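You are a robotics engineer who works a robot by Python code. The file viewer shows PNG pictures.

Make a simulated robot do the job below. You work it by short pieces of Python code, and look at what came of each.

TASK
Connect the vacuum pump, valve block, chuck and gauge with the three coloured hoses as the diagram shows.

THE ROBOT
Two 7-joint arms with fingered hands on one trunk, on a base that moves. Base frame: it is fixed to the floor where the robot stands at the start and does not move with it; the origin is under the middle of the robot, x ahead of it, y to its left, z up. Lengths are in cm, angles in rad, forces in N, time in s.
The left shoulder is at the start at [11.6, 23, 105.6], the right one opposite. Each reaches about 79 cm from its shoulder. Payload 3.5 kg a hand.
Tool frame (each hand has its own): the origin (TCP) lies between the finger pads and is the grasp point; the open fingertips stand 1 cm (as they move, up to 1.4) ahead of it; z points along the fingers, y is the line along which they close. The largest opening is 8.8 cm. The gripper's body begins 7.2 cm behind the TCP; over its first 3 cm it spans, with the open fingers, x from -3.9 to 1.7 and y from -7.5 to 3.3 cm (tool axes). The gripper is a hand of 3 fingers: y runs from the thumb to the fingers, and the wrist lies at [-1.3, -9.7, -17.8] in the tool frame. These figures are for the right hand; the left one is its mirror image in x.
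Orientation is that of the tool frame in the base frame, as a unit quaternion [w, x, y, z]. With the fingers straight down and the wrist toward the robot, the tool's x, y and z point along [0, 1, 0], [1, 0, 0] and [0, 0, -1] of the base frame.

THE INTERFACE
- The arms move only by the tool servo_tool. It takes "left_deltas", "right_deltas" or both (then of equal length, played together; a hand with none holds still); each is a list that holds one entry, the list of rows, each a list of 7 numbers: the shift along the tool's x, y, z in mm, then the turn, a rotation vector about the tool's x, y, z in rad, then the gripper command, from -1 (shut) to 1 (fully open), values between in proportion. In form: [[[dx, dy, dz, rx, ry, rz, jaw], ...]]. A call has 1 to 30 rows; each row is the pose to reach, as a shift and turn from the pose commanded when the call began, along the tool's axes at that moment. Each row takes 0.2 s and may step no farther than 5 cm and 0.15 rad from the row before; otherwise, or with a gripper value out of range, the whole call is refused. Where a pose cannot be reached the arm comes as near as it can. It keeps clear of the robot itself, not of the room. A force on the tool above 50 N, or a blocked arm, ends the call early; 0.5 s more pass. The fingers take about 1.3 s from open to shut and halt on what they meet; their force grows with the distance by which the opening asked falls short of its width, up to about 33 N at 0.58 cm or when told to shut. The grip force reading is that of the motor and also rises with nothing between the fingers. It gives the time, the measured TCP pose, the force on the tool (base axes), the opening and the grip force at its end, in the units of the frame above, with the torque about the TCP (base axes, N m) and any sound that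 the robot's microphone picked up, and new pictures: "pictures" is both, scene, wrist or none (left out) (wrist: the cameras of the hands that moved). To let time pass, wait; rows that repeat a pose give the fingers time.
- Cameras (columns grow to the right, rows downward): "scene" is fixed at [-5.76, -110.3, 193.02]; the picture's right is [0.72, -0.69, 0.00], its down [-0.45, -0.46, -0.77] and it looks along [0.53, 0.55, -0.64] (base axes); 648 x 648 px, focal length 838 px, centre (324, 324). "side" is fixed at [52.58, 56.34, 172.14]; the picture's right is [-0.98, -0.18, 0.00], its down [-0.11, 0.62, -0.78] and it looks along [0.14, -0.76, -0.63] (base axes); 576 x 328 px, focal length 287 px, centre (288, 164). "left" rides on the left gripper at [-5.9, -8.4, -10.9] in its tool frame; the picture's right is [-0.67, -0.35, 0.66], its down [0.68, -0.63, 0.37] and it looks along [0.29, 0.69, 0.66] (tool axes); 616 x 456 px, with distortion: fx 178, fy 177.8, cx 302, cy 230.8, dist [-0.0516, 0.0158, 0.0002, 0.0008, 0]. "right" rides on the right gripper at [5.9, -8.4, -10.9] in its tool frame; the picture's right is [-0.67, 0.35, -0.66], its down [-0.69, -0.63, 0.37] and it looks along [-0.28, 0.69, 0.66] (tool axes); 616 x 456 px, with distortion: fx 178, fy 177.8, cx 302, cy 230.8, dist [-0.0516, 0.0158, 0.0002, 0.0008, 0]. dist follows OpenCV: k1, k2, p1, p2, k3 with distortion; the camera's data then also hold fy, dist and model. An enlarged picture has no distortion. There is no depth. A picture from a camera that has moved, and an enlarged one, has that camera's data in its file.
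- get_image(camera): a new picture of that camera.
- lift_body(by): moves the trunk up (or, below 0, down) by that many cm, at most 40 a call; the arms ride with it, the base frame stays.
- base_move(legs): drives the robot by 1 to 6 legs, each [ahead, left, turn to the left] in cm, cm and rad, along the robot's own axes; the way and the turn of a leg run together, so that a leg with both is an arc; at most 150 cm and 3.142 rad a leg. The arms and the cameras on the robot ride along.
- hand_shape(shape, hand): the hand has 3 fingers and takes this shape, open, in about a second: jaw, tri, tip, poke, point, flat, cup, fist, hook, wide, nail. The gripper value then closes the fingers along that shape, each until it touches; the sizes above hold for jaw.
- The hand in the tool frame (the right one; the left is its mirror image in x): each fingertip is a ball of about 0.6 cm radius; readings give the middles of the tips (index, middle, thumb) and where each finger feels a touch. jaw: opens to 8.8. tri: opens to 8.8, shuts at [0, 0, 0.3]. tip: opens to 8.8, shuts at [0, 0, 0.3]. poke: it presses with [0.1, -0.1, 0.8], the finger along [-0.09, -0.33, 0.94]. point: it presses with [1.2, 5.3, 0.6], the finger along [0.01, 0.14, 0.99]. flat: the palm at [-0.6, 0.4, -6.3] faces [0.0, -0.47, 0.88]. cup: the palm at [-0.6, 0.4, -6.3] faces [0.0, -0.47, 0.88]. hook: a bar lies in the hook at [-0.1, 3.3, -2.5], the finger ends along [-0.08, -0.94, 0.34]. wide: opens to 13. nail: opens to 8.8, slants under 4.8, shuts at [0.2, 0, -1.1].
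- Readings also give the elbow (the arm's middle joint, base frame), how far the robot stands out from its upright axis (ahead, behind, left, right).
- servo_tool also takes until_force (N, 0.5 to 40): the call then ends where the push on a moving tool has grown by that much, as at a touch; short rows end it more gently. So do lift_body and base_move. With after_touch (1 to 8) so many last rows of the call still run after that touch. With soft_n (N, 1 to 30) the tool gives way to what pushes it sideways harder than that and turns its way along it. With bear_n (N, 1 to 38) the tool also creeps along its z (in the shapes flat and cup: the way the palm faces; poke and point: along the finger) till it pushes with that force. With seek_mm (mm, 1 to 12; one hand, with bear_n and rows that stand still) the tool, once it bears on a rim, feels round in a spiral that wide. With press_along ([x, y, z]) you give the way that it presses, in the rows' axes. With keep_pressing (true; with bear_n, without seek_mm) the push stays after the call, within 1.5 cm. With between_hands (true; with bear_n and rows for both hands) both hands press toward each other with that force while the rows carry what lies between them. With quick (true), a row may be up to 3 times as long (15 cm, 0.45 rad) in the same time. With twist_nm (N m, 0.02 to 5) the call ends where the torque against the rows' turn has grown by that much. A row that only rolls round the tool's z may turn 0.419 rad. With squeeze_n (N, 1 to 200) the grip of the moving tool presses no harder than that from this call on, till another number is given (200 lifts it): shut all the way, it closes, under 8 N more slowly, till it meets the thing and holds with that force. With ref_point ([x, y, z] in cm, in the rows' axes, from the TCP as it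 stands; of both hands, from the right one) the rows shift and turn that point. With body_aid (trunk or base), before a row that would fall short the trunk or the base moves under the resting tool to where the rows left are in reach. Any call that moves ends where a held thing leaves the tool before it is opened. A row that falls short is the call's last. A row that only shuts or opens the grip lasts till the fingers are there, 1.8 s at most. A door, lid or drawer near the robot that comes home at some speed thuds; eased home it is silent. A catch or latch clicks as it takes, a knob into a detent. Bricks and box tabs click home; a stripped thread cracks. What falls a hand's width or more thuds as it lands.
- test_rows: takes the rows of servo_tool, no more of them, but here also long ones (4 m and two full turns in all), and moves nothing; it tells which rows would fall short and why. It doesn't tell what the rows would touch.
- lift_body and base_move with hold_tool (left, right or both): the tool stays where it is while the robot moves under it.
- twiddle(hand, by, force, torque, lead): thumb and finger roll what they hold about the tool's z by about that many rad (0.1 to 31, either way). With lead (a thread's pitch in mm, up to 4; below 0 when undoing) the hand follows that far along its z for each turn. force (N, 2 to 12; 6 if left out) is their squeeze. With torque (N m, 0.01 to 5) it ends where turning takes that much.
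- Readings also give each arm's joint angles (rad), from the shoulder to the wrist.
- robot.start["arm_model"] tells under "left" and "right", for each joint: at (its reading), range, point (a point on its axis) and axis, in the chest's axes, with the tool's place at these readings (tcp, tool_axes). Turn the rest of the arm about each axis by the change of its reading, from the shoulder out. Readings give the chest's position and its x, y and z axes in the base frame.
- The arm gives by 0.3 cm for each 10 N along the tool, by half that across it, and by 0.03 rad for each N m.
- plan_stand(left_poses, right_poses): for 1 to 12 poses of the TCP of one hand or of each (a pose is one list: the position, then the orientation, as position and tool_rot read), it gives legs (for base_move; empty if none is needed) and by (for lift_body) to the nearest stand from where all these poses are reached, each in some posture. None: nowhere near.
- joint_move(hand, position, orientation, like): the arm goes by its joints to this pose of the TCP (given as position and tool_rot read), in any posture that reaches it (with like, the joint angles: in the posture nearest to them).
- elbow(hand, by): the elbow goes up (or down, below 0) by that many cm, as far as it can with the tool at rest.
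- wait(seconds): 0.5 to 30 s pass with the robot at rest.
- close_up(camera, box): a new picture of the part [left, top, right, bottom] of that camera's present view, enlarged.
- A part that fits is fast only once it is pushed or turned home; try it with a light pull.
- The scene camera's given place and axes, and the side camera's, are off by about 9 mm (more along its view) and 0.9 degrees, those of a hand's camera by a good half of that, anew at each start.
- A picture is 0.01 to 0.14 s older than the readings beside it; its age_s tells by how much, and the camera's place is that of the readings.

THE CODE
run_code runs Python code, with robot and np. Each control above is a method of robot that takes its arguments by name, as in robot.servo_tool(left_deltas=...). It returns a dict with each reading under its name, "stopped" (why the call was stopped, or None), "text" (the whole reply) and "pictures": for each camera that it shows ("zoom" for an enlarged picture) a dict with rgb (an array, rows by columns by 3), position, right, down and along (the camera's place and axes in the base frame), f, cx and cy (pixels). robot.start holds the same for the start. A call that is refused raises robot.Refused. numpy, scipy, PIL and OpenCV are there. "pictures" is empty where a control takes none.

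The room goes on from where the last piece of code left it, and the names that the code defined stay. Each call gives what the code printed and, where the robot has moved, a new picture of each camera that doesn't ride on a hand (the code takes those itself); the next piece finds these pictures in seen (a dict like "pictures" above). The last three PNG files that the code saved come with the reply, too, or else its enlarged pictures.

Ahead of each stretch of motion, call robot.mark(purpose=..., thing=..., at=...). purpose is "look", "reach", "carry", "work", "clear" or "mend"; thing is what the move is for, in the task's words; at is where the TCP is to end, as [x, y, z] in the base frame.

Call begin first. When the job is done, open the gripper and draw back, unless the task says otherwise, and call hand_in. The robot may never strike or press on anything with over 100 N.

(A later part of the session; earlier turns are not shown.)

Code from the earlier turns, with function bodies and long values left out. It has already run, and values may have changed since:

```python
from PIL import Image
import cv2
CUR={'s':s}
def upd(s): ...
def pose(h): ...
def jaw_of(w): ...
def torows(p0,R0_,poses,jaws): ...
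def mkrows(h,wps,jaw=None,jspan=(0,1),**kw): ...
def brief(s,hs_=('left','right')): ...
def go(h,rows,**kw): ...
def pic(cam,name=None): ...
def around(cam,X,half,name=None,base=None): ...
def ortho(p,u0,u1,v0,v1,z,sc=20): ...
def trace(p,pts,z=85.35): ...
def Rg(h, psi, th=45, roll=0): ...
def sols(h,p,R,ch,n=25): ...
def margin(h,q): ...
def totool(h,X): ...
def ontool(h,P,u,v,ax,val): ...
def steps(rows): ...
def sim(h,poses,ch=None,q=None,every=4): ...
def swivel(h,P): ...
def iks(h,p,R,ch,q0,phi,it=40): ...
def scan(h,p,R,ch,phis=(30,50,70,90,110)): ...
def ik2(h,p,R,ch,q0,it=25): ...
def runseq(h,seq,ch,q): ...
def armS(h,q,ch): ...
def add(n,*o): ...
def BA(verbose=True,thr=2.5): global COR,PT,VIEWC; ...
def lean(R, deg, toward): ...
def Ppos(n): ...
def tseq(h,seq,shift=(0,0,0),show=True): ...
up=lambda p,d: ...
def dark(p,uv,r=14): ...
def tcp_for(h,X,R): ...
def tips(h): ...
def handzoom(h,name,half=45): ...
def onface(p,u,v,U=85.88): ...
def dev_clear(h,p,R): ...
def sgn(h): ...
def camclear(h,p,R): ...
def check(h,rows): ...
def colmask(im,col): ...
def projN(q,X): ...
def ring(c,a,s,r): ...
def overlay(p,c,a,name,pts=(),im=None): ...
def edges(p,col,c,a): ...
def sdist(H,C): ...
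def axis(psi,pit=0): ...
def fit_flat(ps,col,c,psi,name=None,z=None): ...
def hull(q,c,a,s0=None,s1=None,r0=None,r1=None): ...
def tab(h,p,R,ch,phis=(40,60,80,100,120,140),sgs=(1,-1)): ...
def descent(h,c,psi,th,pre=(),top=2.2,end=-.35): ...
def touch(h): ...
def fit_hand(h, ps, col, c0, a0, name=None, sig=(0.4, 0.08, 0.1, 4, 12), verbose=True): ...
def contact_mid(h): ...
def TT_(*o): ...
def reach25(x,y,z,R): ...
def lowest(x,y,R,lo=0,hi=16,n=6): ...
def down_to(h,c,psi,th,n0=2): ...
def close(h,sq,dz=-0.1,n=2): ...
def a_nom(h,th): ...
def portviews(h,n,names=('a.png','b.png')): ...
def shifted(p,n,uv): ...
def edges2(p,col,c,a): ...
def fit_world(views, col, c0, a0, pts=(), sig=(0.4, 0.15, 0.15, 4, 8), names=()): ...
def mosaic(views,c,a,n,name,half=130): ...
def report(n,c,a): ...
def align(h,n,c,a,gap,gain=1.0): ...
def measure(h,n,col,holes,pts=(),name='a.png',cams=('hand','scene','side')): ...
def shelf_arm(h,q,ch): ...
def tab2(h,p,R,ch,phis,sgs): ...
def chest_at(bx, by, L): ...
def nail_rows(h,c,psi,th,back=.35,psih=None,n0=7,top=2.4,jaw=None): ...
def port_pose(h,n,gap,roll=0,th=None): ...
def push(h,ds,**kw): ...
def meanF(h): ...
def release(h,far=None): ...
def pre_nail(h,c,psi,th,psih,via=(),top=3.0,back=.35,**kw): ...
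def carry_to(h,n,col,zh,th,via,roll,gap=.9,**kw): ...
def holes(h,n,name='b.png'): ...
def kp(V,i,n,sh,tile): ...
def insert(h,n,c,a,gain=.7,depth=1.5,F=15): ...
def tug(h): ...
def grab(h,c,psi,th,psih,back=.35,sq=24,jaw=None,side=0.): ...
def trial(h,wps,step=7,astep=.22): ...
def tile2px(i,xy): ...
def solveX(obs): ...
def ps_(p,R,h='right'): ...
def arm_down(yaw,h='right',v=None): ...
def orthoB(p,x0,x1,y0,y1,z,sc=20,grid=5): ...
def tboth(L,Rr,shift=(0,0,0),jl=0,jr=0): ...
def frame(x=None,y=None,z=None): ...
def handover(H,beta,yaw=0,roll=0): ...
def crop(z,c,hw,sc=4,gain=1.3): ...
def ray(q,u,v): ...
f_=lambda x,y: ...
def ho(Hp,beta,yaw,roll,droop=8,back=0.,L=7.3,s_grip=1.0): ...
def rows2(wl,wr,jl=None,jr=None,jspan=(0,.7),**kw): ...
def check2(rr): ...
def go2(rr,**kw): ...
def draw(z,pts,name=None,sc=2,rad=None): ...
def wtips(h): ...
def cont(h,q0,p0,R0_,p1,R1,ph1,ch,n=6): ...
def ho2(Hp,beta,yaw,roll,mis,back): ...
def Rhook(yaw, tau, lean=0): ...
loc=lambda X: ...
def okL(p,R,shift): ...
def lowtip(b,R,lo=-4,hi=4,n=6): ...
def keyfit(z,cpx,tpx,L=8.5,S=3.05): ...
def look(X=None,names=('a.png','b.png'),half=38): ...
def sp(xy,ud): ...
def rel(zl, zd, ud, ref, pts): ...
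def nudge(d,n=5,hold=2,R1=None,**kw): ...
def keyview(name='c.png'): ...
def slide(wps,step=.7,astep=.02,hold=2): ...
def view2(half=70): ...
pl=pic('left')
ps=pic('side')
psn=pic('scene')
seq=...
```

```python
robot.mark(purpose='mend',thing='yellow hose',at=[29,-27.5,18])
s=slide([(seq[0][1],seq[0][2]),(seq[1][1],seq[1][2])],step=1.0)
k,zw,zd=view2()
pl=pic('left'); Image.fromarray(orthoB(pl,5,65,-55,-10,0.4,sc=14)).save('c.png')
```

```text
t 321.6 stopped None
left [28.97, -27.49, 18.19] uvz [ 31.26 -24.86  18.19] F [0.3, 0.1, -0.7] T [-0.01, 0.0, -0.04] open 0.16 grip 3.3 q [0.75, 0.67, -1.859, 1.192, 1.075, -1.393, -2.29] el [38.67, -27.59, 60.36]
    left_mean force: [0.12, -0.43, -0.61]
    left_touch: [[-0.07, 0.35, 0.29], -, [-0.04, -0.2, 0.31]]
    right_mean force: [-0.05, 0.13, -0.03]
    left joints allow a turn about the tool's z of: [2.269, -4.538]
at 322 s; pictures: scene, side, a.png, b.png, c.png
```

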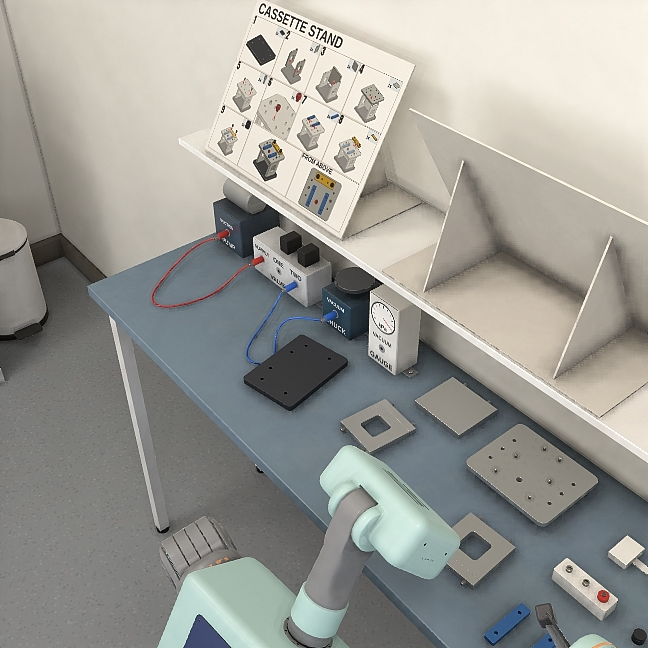

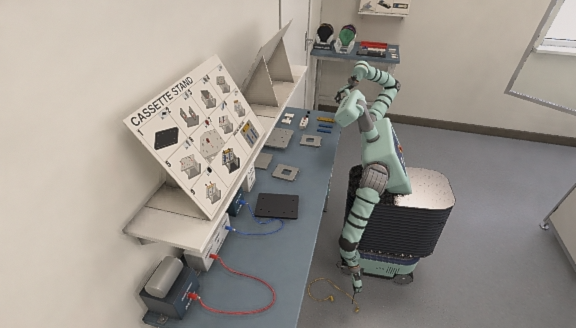

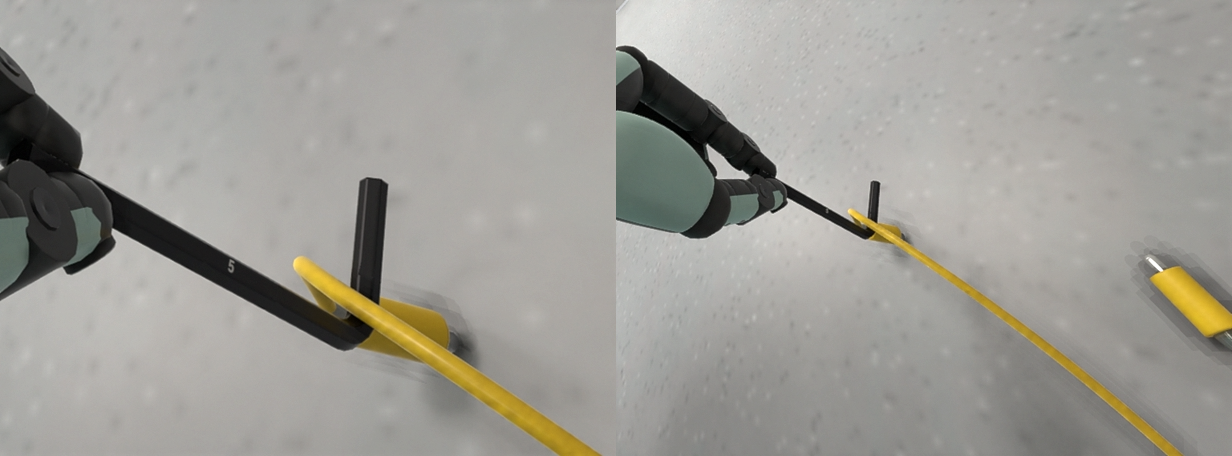

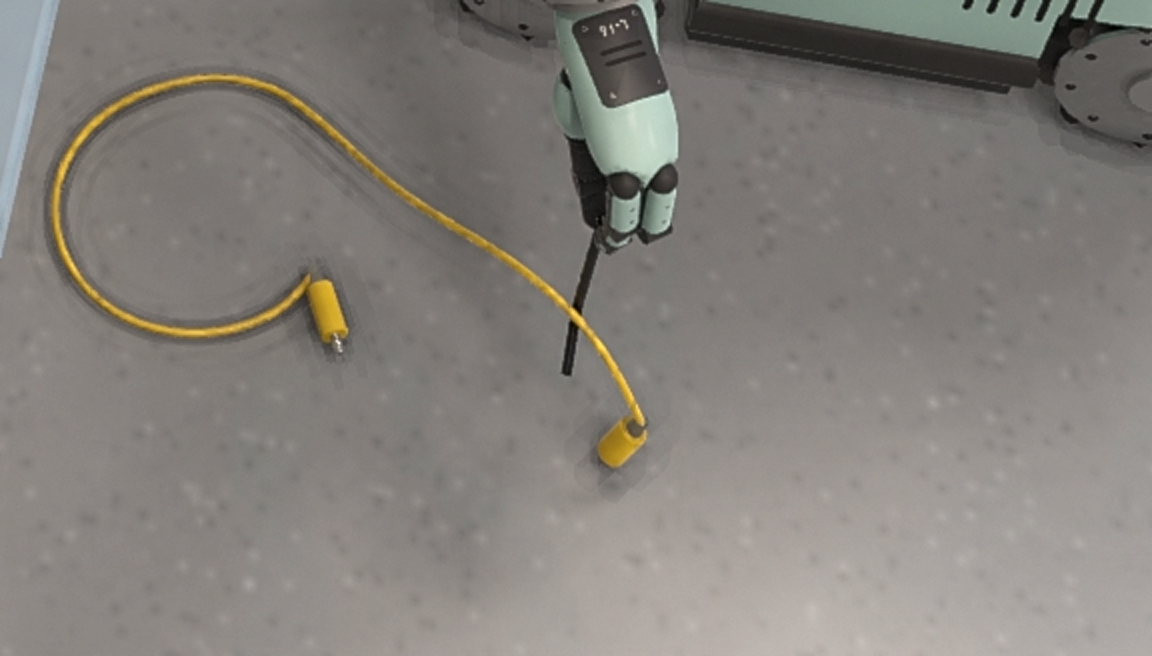

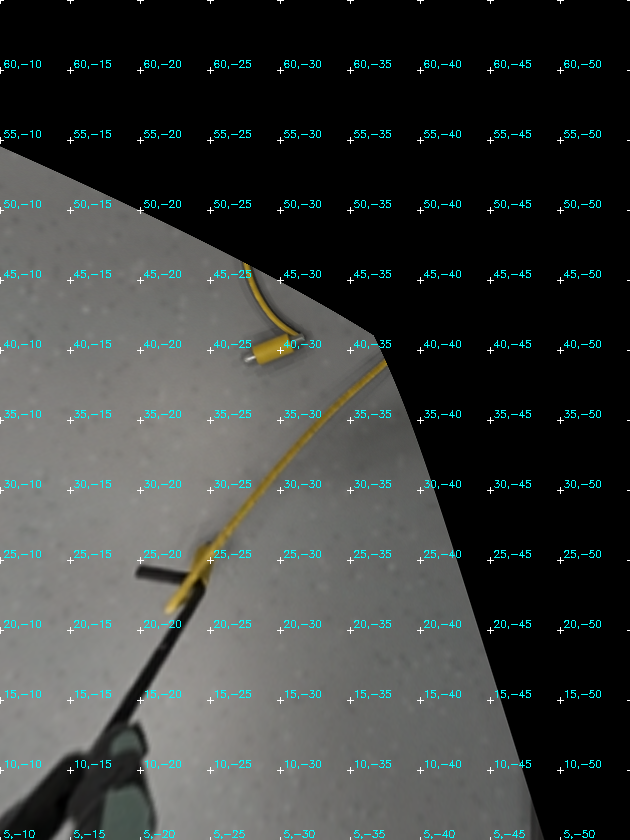

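```python
robot.mark(purpose='mend',thing='yellow hose',at=[19,-26.5,11.5])
s=slide([(np.array([20,-26.3,18.3]),Rhook(115,-8)),(np.array([15.5,-25.8,17.5]),Rhook(113,-8)),(np.array([16.5,-26,13.5]),Rhook(113,-5)),(np.array([19,-26.6,11.5]),Rhook(113,-3))],step=.9)
k,zw,zd=view2()
pl=pic('left'); ps=around('side',np.array([30,-32,0]),36); Image.fromarray(np.hstack([orthoB(pl,0,60,-55,-10,0.4,sc=14),orthoB(ps,0,60,-55,-10,0.4,sc=14)])).save('c.png')
```

```text
t 328.6 stopped None
left [19.01, -26.79, 11.29] uvz [ 21.27 -25.03  11.29] F [0.5, -0.3, 0.1] T [-0.01, 0.01, 0.03] open 0.21 grip 2.5 q [0.483, 0.333, -1.944, 0.503, 0.791, -0.908, -2.44] el [28.36, -35.6, 56.58]
    left_mean force: [-0.13, 0.18, -0.44]
    left_touch: [[-0.11, 0.23, 0.31], -, [-0.11, -0.22, 0.29]]
    right_mean force: [0.02, 0.24, -0.08]
    left joints allow a turn about the tool's z of: [0.349, -1.222]
at 329 s; pictures: scene, side, a.png, b.png, c.png
```

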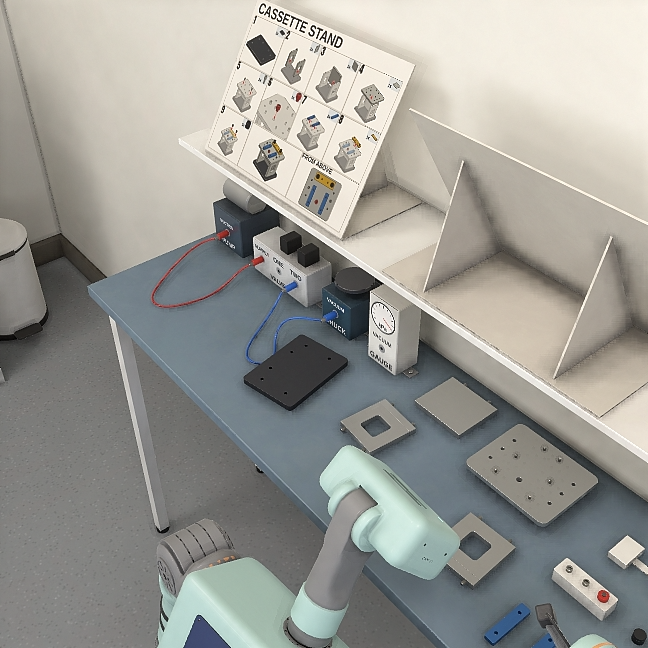

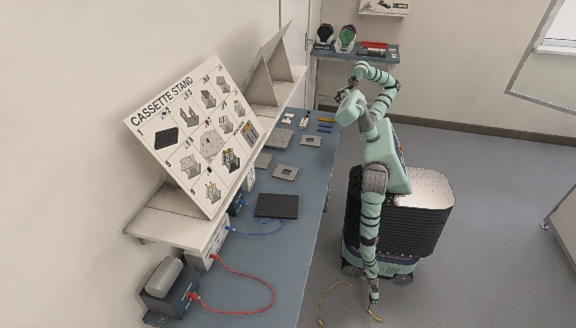

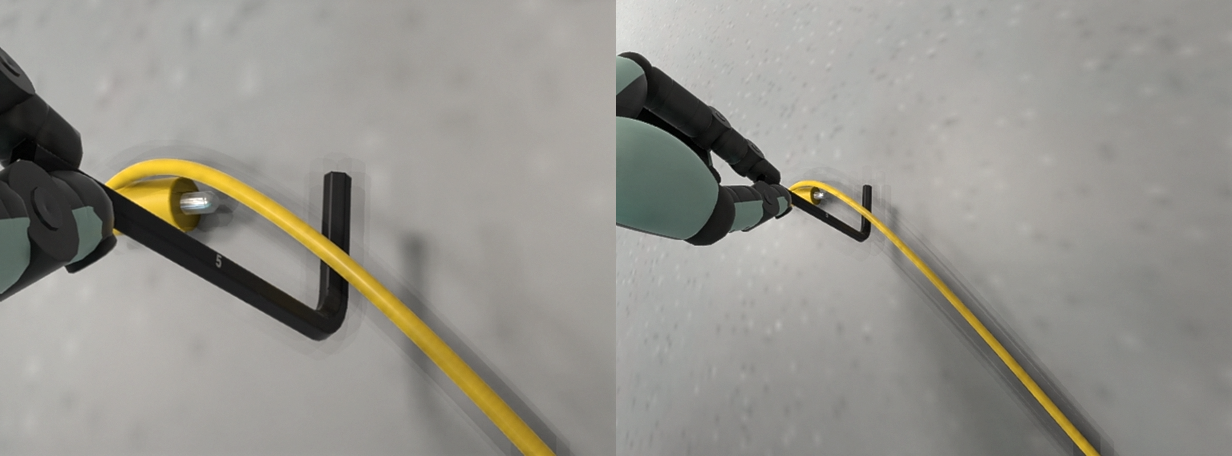

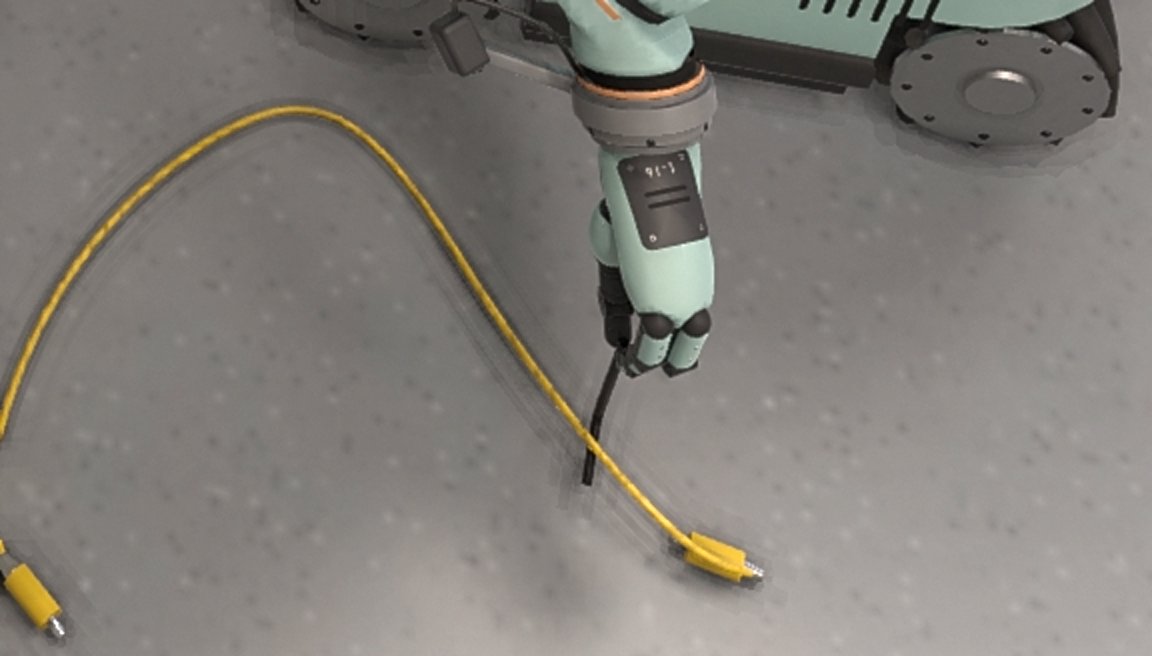

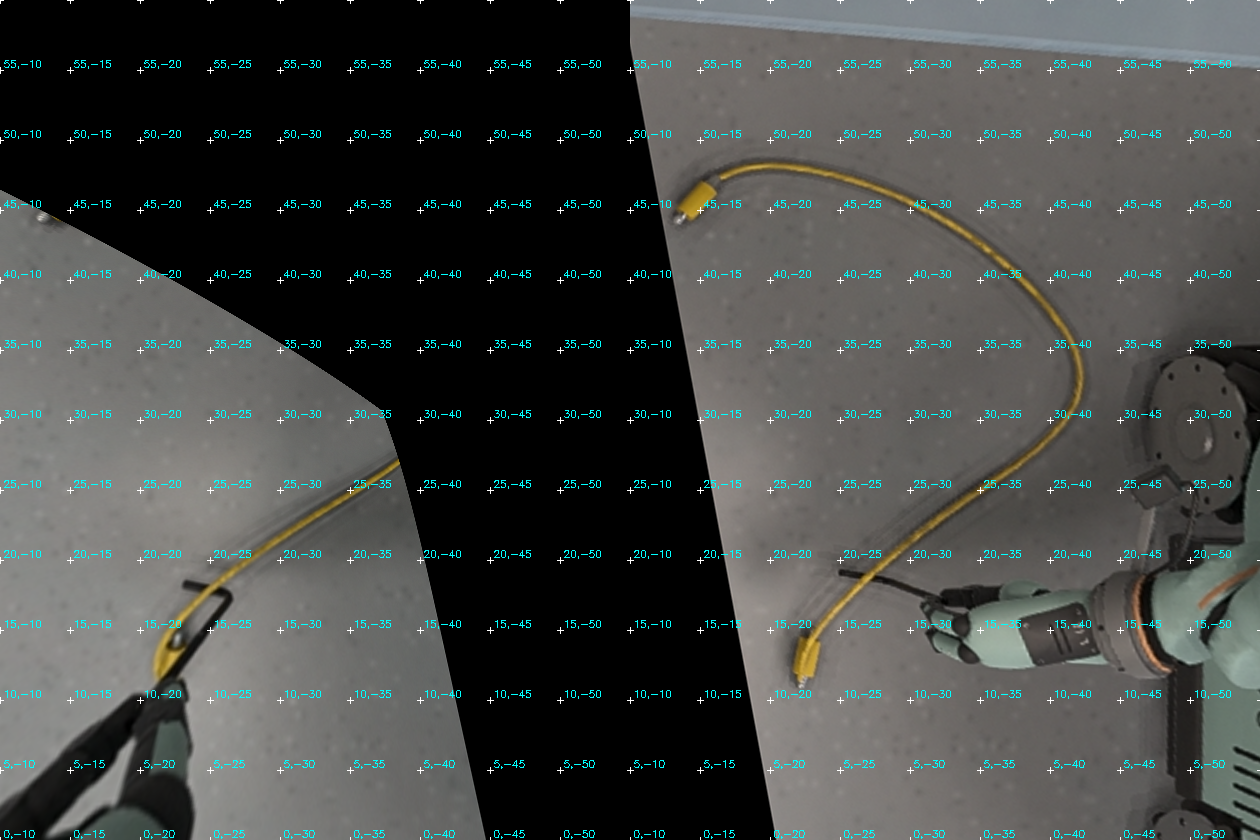

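```python
robot.mark(purpose='mend',thing='yellow hose',at=[21.5,-28.8,10.1])
s=slide([(np.array([19.8,-27.1,10.5]),Rhook(111,-2)),(np.array([21.5,-28.8,10.1]),Rhook(108,-2))],step=.6)
if s: 
    k,zw,zd=view2()
    pl=pic('left'); ps=around('side',np.array([30,-32,0]),36); Image.fromarray(np.hstack([orthoB(pl,0,60,-55,-10,0.4,sc=14),orthoB(ps,0,60,-55,-10,0.4,sc=14)])).save('c.png')
print(CUR['s']['text'])
```

```text
t 330.9 stopped None
left [21.53, -28.62, 10.17] uvz [ 23.94 -26.63  10.17] F [0.7, -0.6, -0.3] T [0.0, -0.03, -0.01] open 0.21 grip 2.9 q [0.485, 0.23, -1.95, 0.332, 0.784, -0.843, -2.581] el [28.22, -38.23, 56.34]
    left_mean force: [0.18, 0.41, -0.34]
    left_touch: [[-0.03, 0.32, 0.29], -, [-0.06, -0.2, 0.28]]
    right_mean force: [0.47, -0.44, 0.23]
    left joints allow a turn about the tool's z of: [0.175, -1.047]
time: 330.9
left_position: [21.53, -28.62, 10.17]
left_tool_rot: [-0.006, -0.156, 0.988, 0.013]
left_ft_force: [0.7, -0.6, -0.3]
left_mean force: [0.18, 0.41, -0.34]
left_ft_torque: [0.0, -0.03, -0.01]
left_opening: 0.21
left_grasp_force: 2.9
left_shape: tip
left_fingertips: [[-0.09, 0.66, 0.32], [0.71, -0.3, -4.51], [-0.04, -0.64, 0.21]]
left_touch: [[-0.03, 0.32, 0.29], -, [-0.06, -0.2, 0.28]]
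left_joint angles: [0.485, 0.23, -1.95, 0.332, 0.784, -0.843, -2.581]
left_elbow: [28.22, -38.23, 56.34]
right_position: [47.88, -92.95, 96.66]
right_tool_rot: [-0.257, 0.829, 0.488, 0.088]
right_ft_force: [0.9, -0.1, -0.5]
right_mean force: [0.47, -0.44, 0.23]
right_ft_torque: [-0.01, -0.02, 0.0]
right_opening: 3.43
right_grasp_force: 0.0
right_shape: nail
right_fingertips: [[0.06, 2.31, -1.15], [-0.71, -0.35, -4.08], [0.07, -2.44, -1.23]]
right_joint angles: [1.852, 2.527, -0.41, 2.262, -1.182, 1.836, -2.457]
right_elbow: [19.45, -113.25, 100.83]
left joints allow a turn about the tool's z of: [0.175, -1.047]
trunk travel left (down, up): [0.0, 45.5]
robot x, y, heading: [13.74, -66.04, -0.008]
stands out: [40.0, 25.2, 40.7, 55.3]
chest position: [26.42, -65.93, 88.31]
chest axes: [[0.8561, -0.0077, -0.5167], [0.0093, 1.0, 0.0005], [0.5167, -0.0053, 0.8562]]
at 331 s; pictures: scene, side, a.png, b.png, c.png
```

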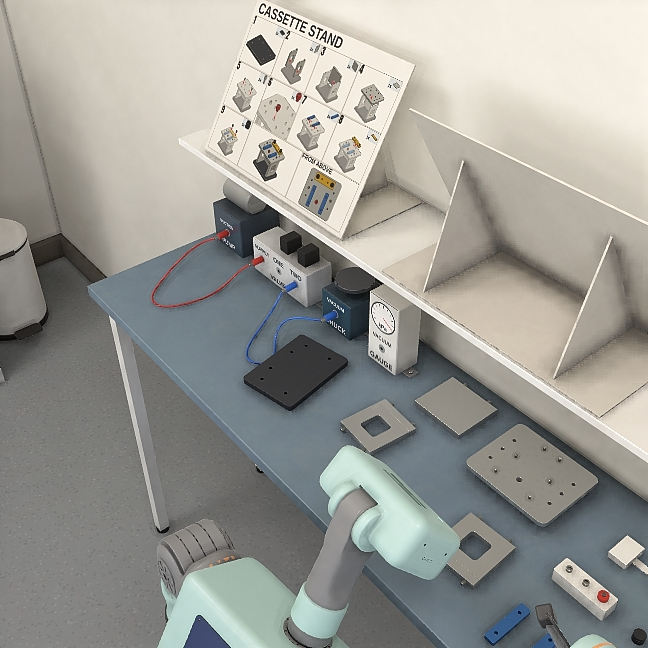

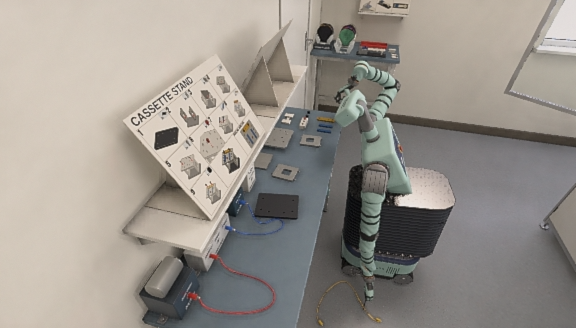

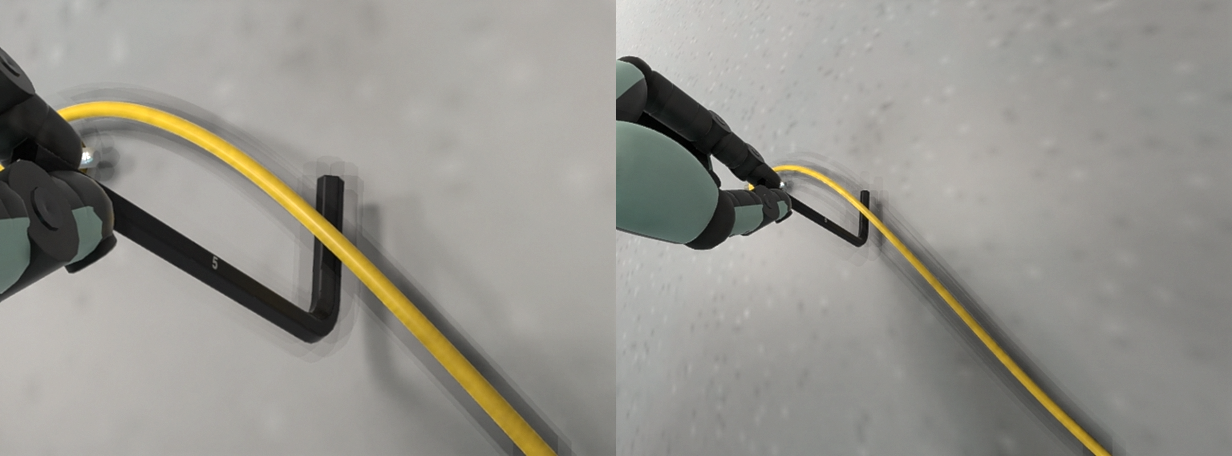

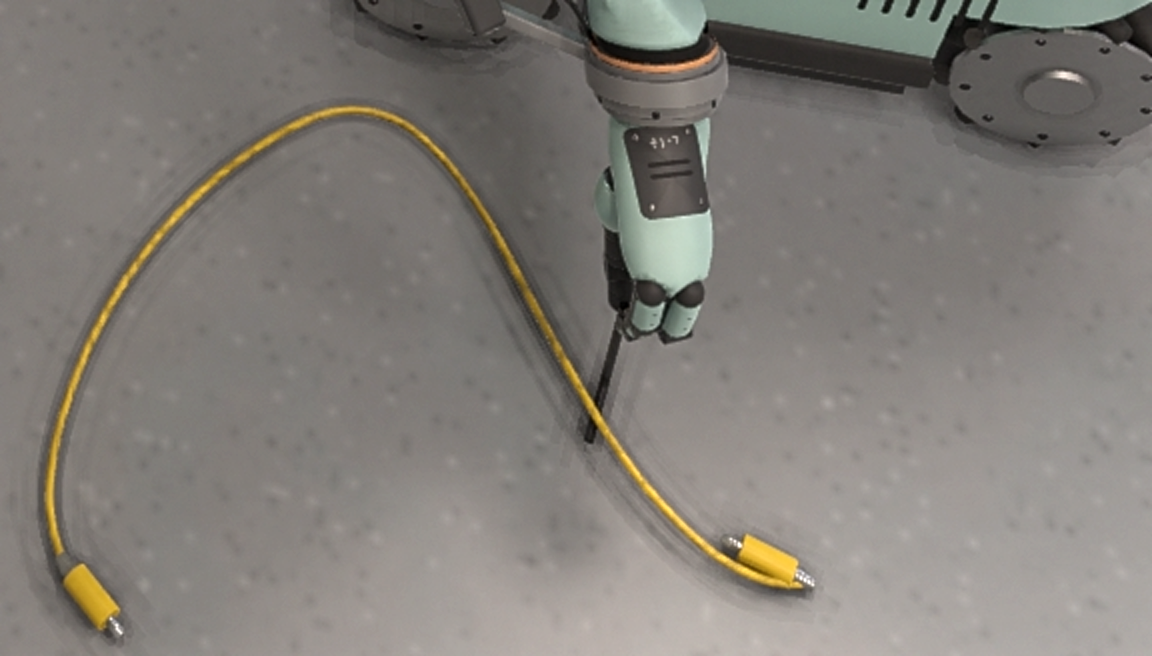

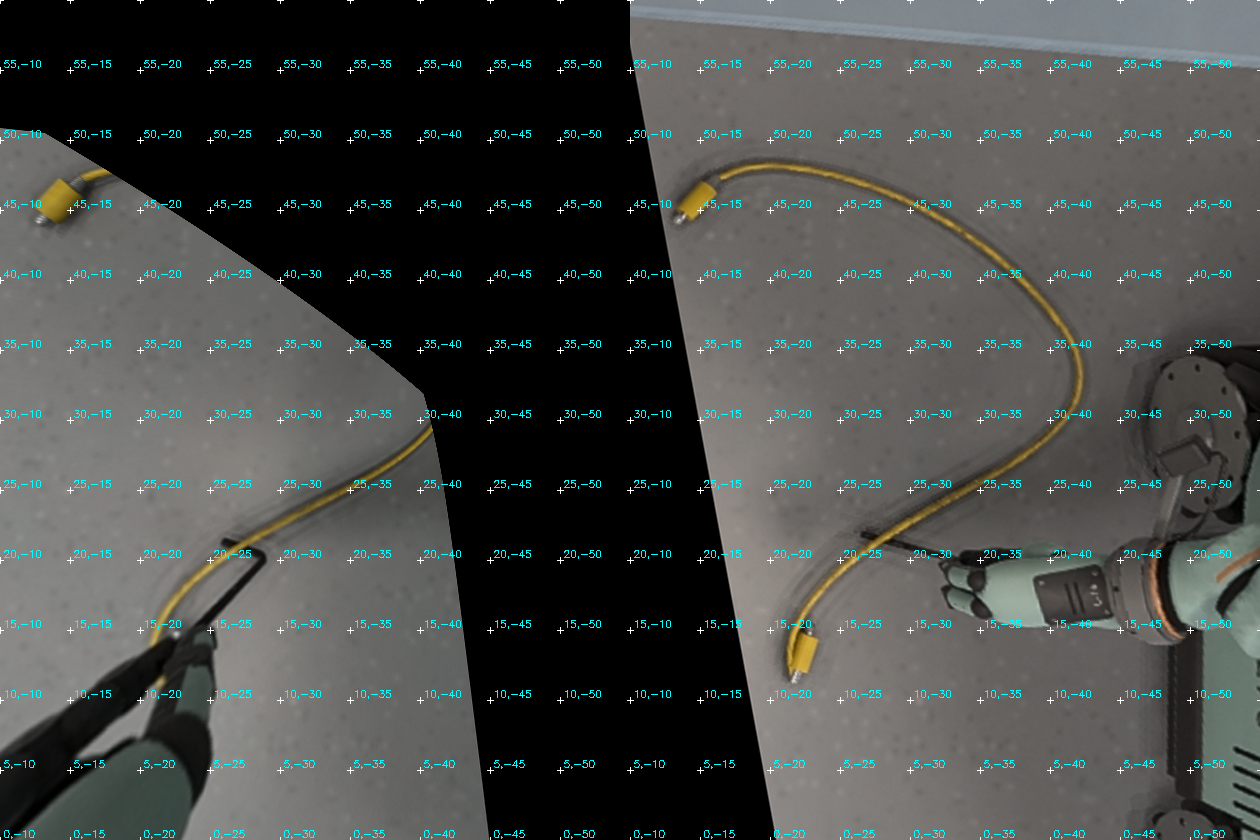

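```python
robot.mark(purpose='mend',thing='yellow hose',at=[25,-29.4,9.7])
s=slide([(np.array([22.6,-28.4,9.8]),Rhook(108,-2)),(np.array([25,-29.4,9.7]),Rhook(108,-2))],step=.6)
def floorv():
    k,zw,zd=view2(); p,R=pose('left')
    pl=pic('left'); ps=around('side',np.array([30,-34,0]),38); Image.fromarray(np.hstack([orthoB(pl,0,60,-60,-10,0.4,sc=13),orthoB(ps,0,60,-60,-10,0.4,sc=13)])).save('c.png'); return k
if s: k=floorv()
```

```text
t 333.4 stopped None
left [25.0, -29.44, 9.8] uvz [ 27.47 -27.15   9.8 ] F [-0.4, -0.3, -0.3] T [-0.01, 0.0, 0.03] open 0.22 grip 2.9 q [0.522, 0.182, -1.897, 0.236, 0.841, -0.831, -2.709] el [28.92, -40.2, 56.19]
    left_mean force: [0.49, 0.06, -0.39]
    left_touch: [[-0.08, 0.29, 0.34], -, [-0.06, -0.14, 0.34]]
    right_mean force: [-0.1, -0.01, -0.09]
    left joints allow a turn about the tool's z of: [0.0, -0.524]
at 333 s; pictures: scene, side, a.png, b.png, c.png
```

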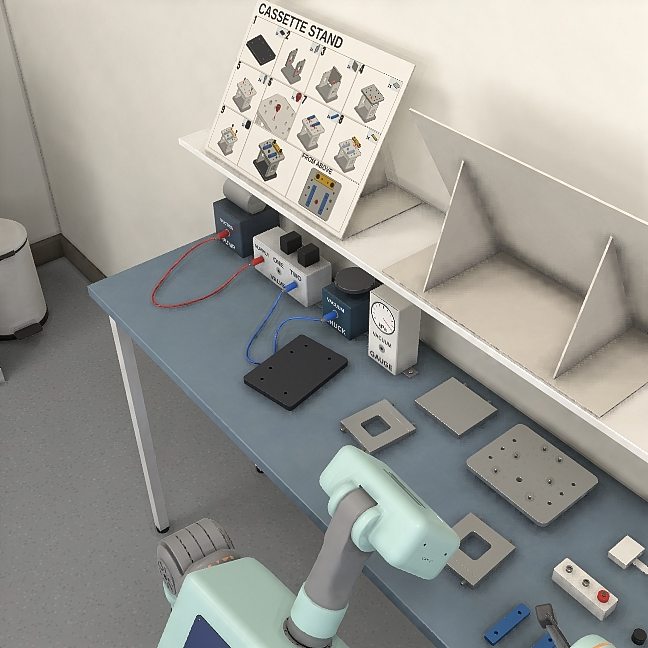

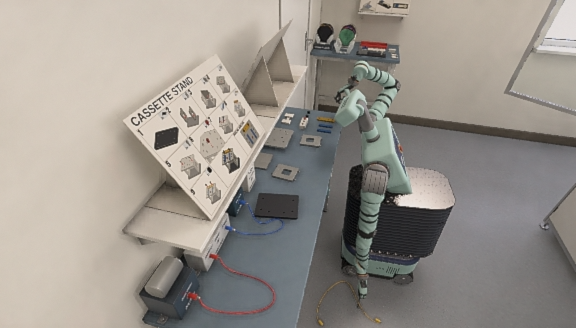

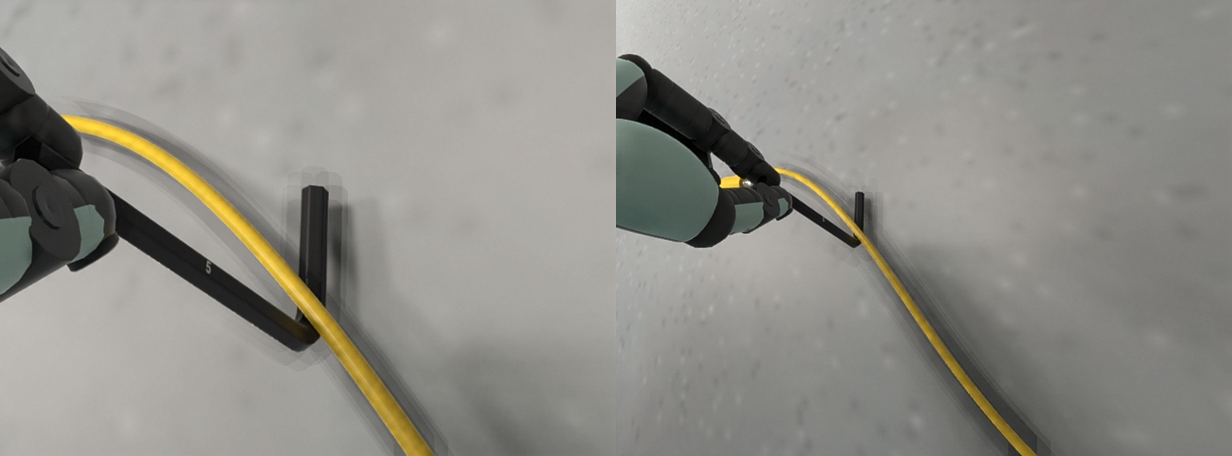

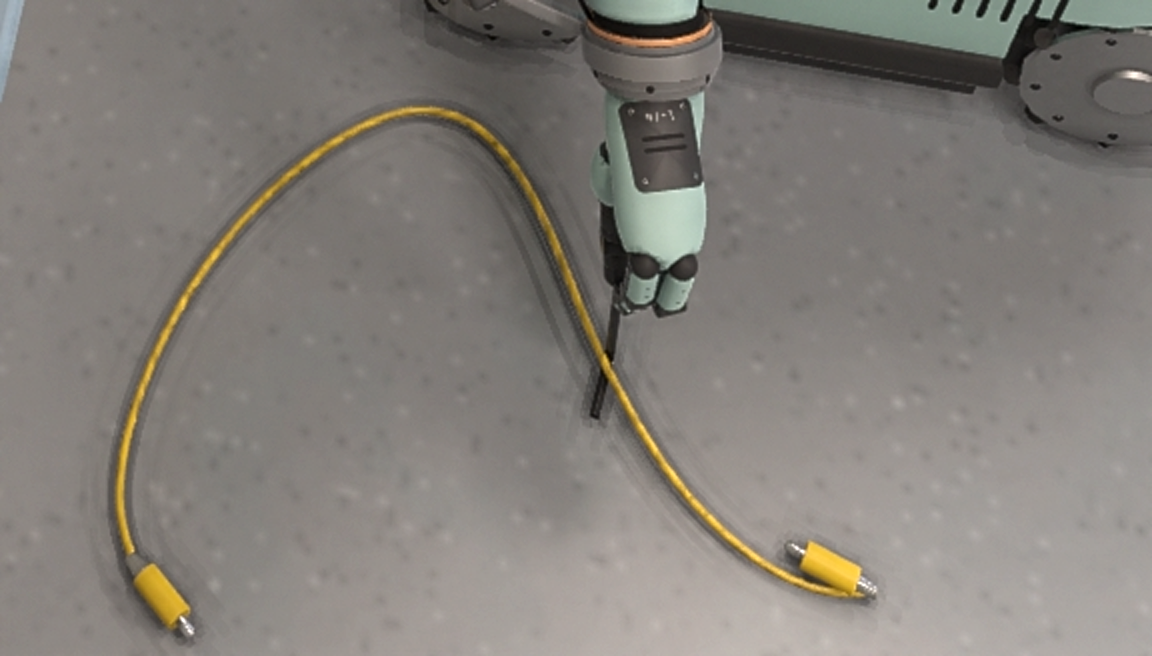

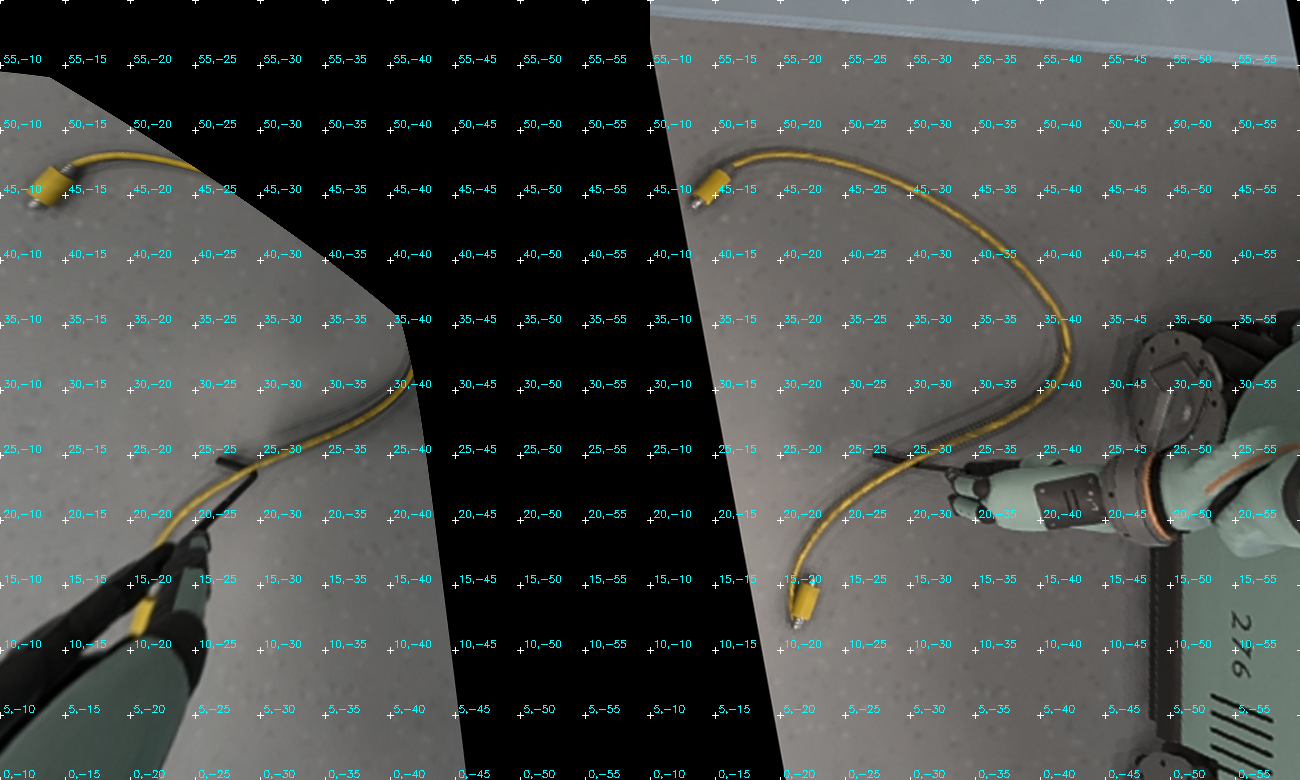

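```python
def basepose():
    return np.array(CUR['s']['robot x, y, heading'],float)
def leg_to(x,y,th):
    b=basepose(); d=np.array([x-b[0],y-b[1]]); c,s_=np.cos(b[2]),np.sin(b[2]); d=np.array([c*d[0]+s_*d[1],-s_*d[0]+c*d[1]]); t=th-b[2]
    M=np.eye(2) if abs(t)<1e-6 else np.array([[np.sin(t),np.cos(t)-1],[1-np.cos(t),np.sin(t)]])/t
    a=np.linalg.solve(M,d); return [float(a[0]),float(a[1]),float(t)]
def leg_tcp(h,X,dth):
    b=basepose(); p,_=pose(h); r=p[:2]-b[:2]; c,s_=np.cos(dth),np.sin(dth); r2=np.array([c*r[0]-s_*r[1],s_*r[0]+c*r[1]]); nb=np.array(X[:2])-r2
    print('new base',nb.round(1),round(b[2]+dth,2)); return leg_to(nb[0],nb[1],b[2]+dth)
lg=leg_tcp('left',(29.6,-38.0),-0.3); print(lg)
robot.mark(purpose='mend',thing='yellow hose',at=[29.6,-38,9.8])
s=upd(robot.base_move(legs=[lg],until_force=15)); brief(s); print(basepose())
k=floorv()
```

```text
new base [  8.  -69.6] -0.31
[-5.094966434243055, -4.468605784504831, -0.3]
t 336.4 stopped None
left [29.51, -37.95, 9.75] uvz [ 32.71 -35.23   9.75] F [0.5, 1.0, -0.3] T [-0.01, 0.0, 0.03] open 0.22 grip 2.9 q [0.525, 0.187, -1.915, 0.248, 0.853, -0.836, -2.7] el [30.44, -49.37, 55.85]
right [32.73, -105.43, 96.69] uvz [  41.79 -102.18   96.69] F [-0.8, 0.2, 1.0] T [0.01, 0.01, 0.0] open 3.43 grip 0.1 q [1.852, 2.527, -0.415, 2.264, -1.182, 1.834, -2.459] el [-0.28, -116.31, 100.77]
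    left_touch: [[-0.1, 0.27, 0.24], -, [-0.19, -0.25, 0.24]]
[  7.82 -69.    -0.31]
at 336 s; pictures: scene, side, a.png, b.png, c.png
```

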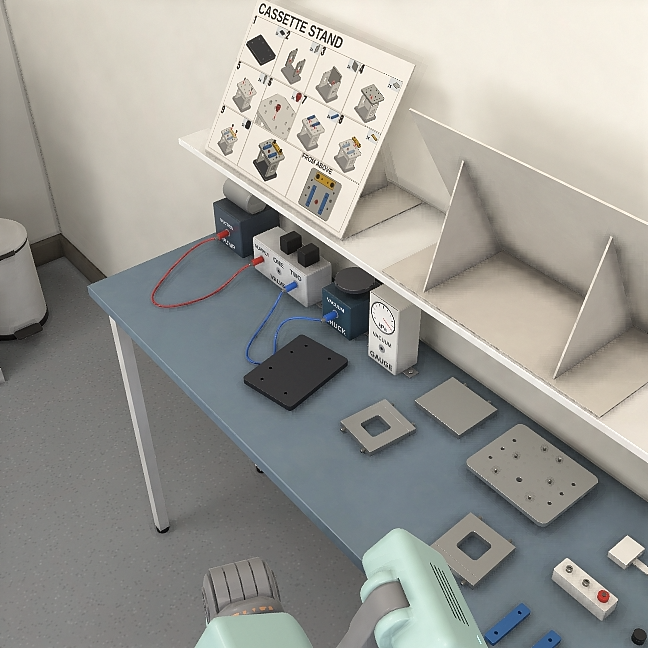

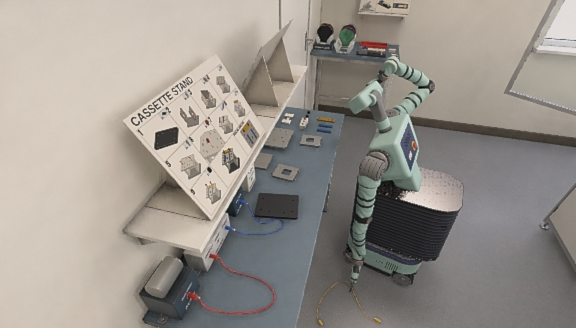

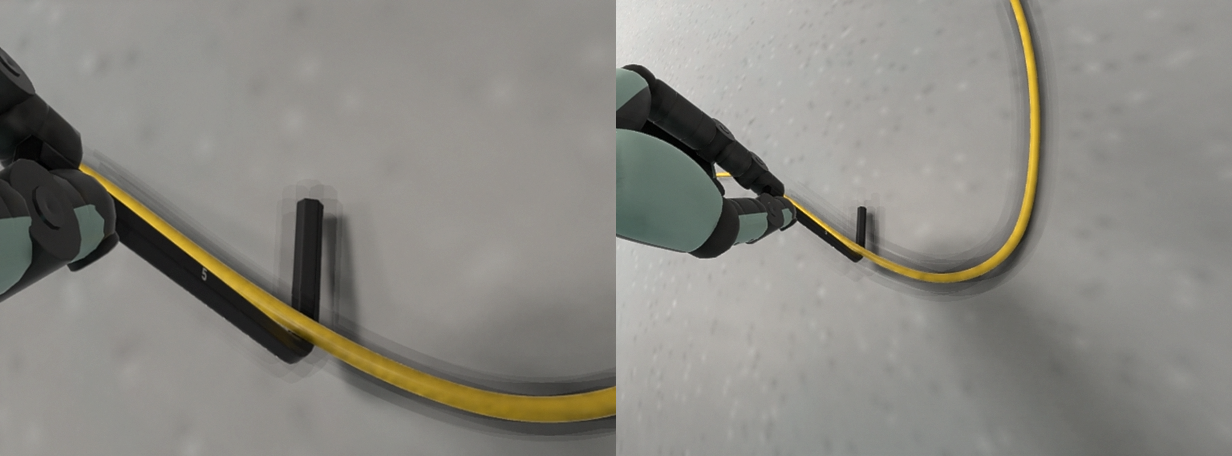

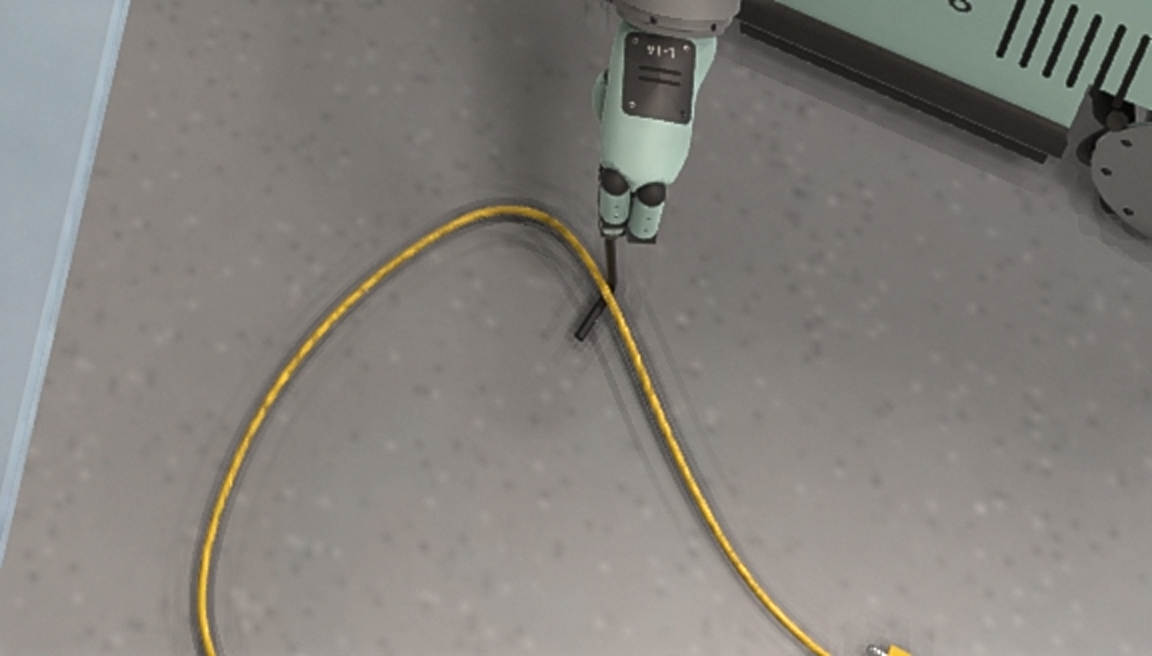

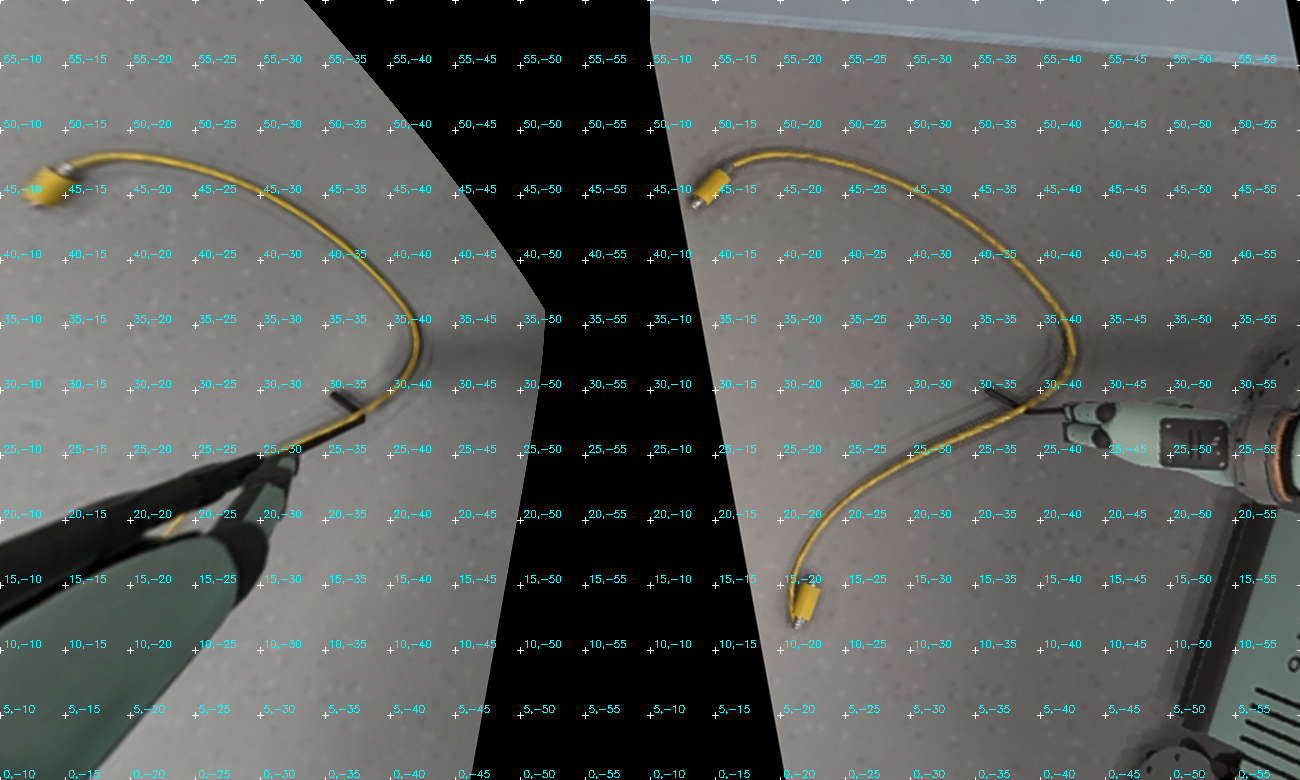

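```python
p,R=pose('left'); print(np.degrees(np.arctan2(R[1,1],R[0,1])))
robot.mark(purpose='mend',thing='yellow hose',at=[35.3,-41,9.9])
s=slide([(np.array([32.3,-40.2,9.8]),Rhook(96,-2)),(np.array([35.3,-41.0,9.9]),Rhook(104,-2))],step=.6,astep=.025)
if s: k=floorv()
```

```text
90.80235967493931
t 339.6 stopped None
left [35.26, -40.99, 9.86] uvz [ 38.7  -37.76   9.86] F [-0.7, 0.6, -0.6] T [-0.04, 0.0, -0.01] open 0.22 grip 3.0 q [0.653, 0.248, -1.709, 0.326, 1.07, -0.929, -2.833] el [35.14, -49.9, 56.18]
    left_mean force: [-0.21, 0.01, -0.53]
    left_touch: [[-0.1, 0.3, 0.29], -, [-0.09, -0.28, 0.28]]
    right_mean force: [-0.02, -0.11, -0.19]
    left joints allow a turn about the tool's z of: [1.396, -0.175]
at 340 s; pictures: scene, side, a.png, b.png, c.png
```

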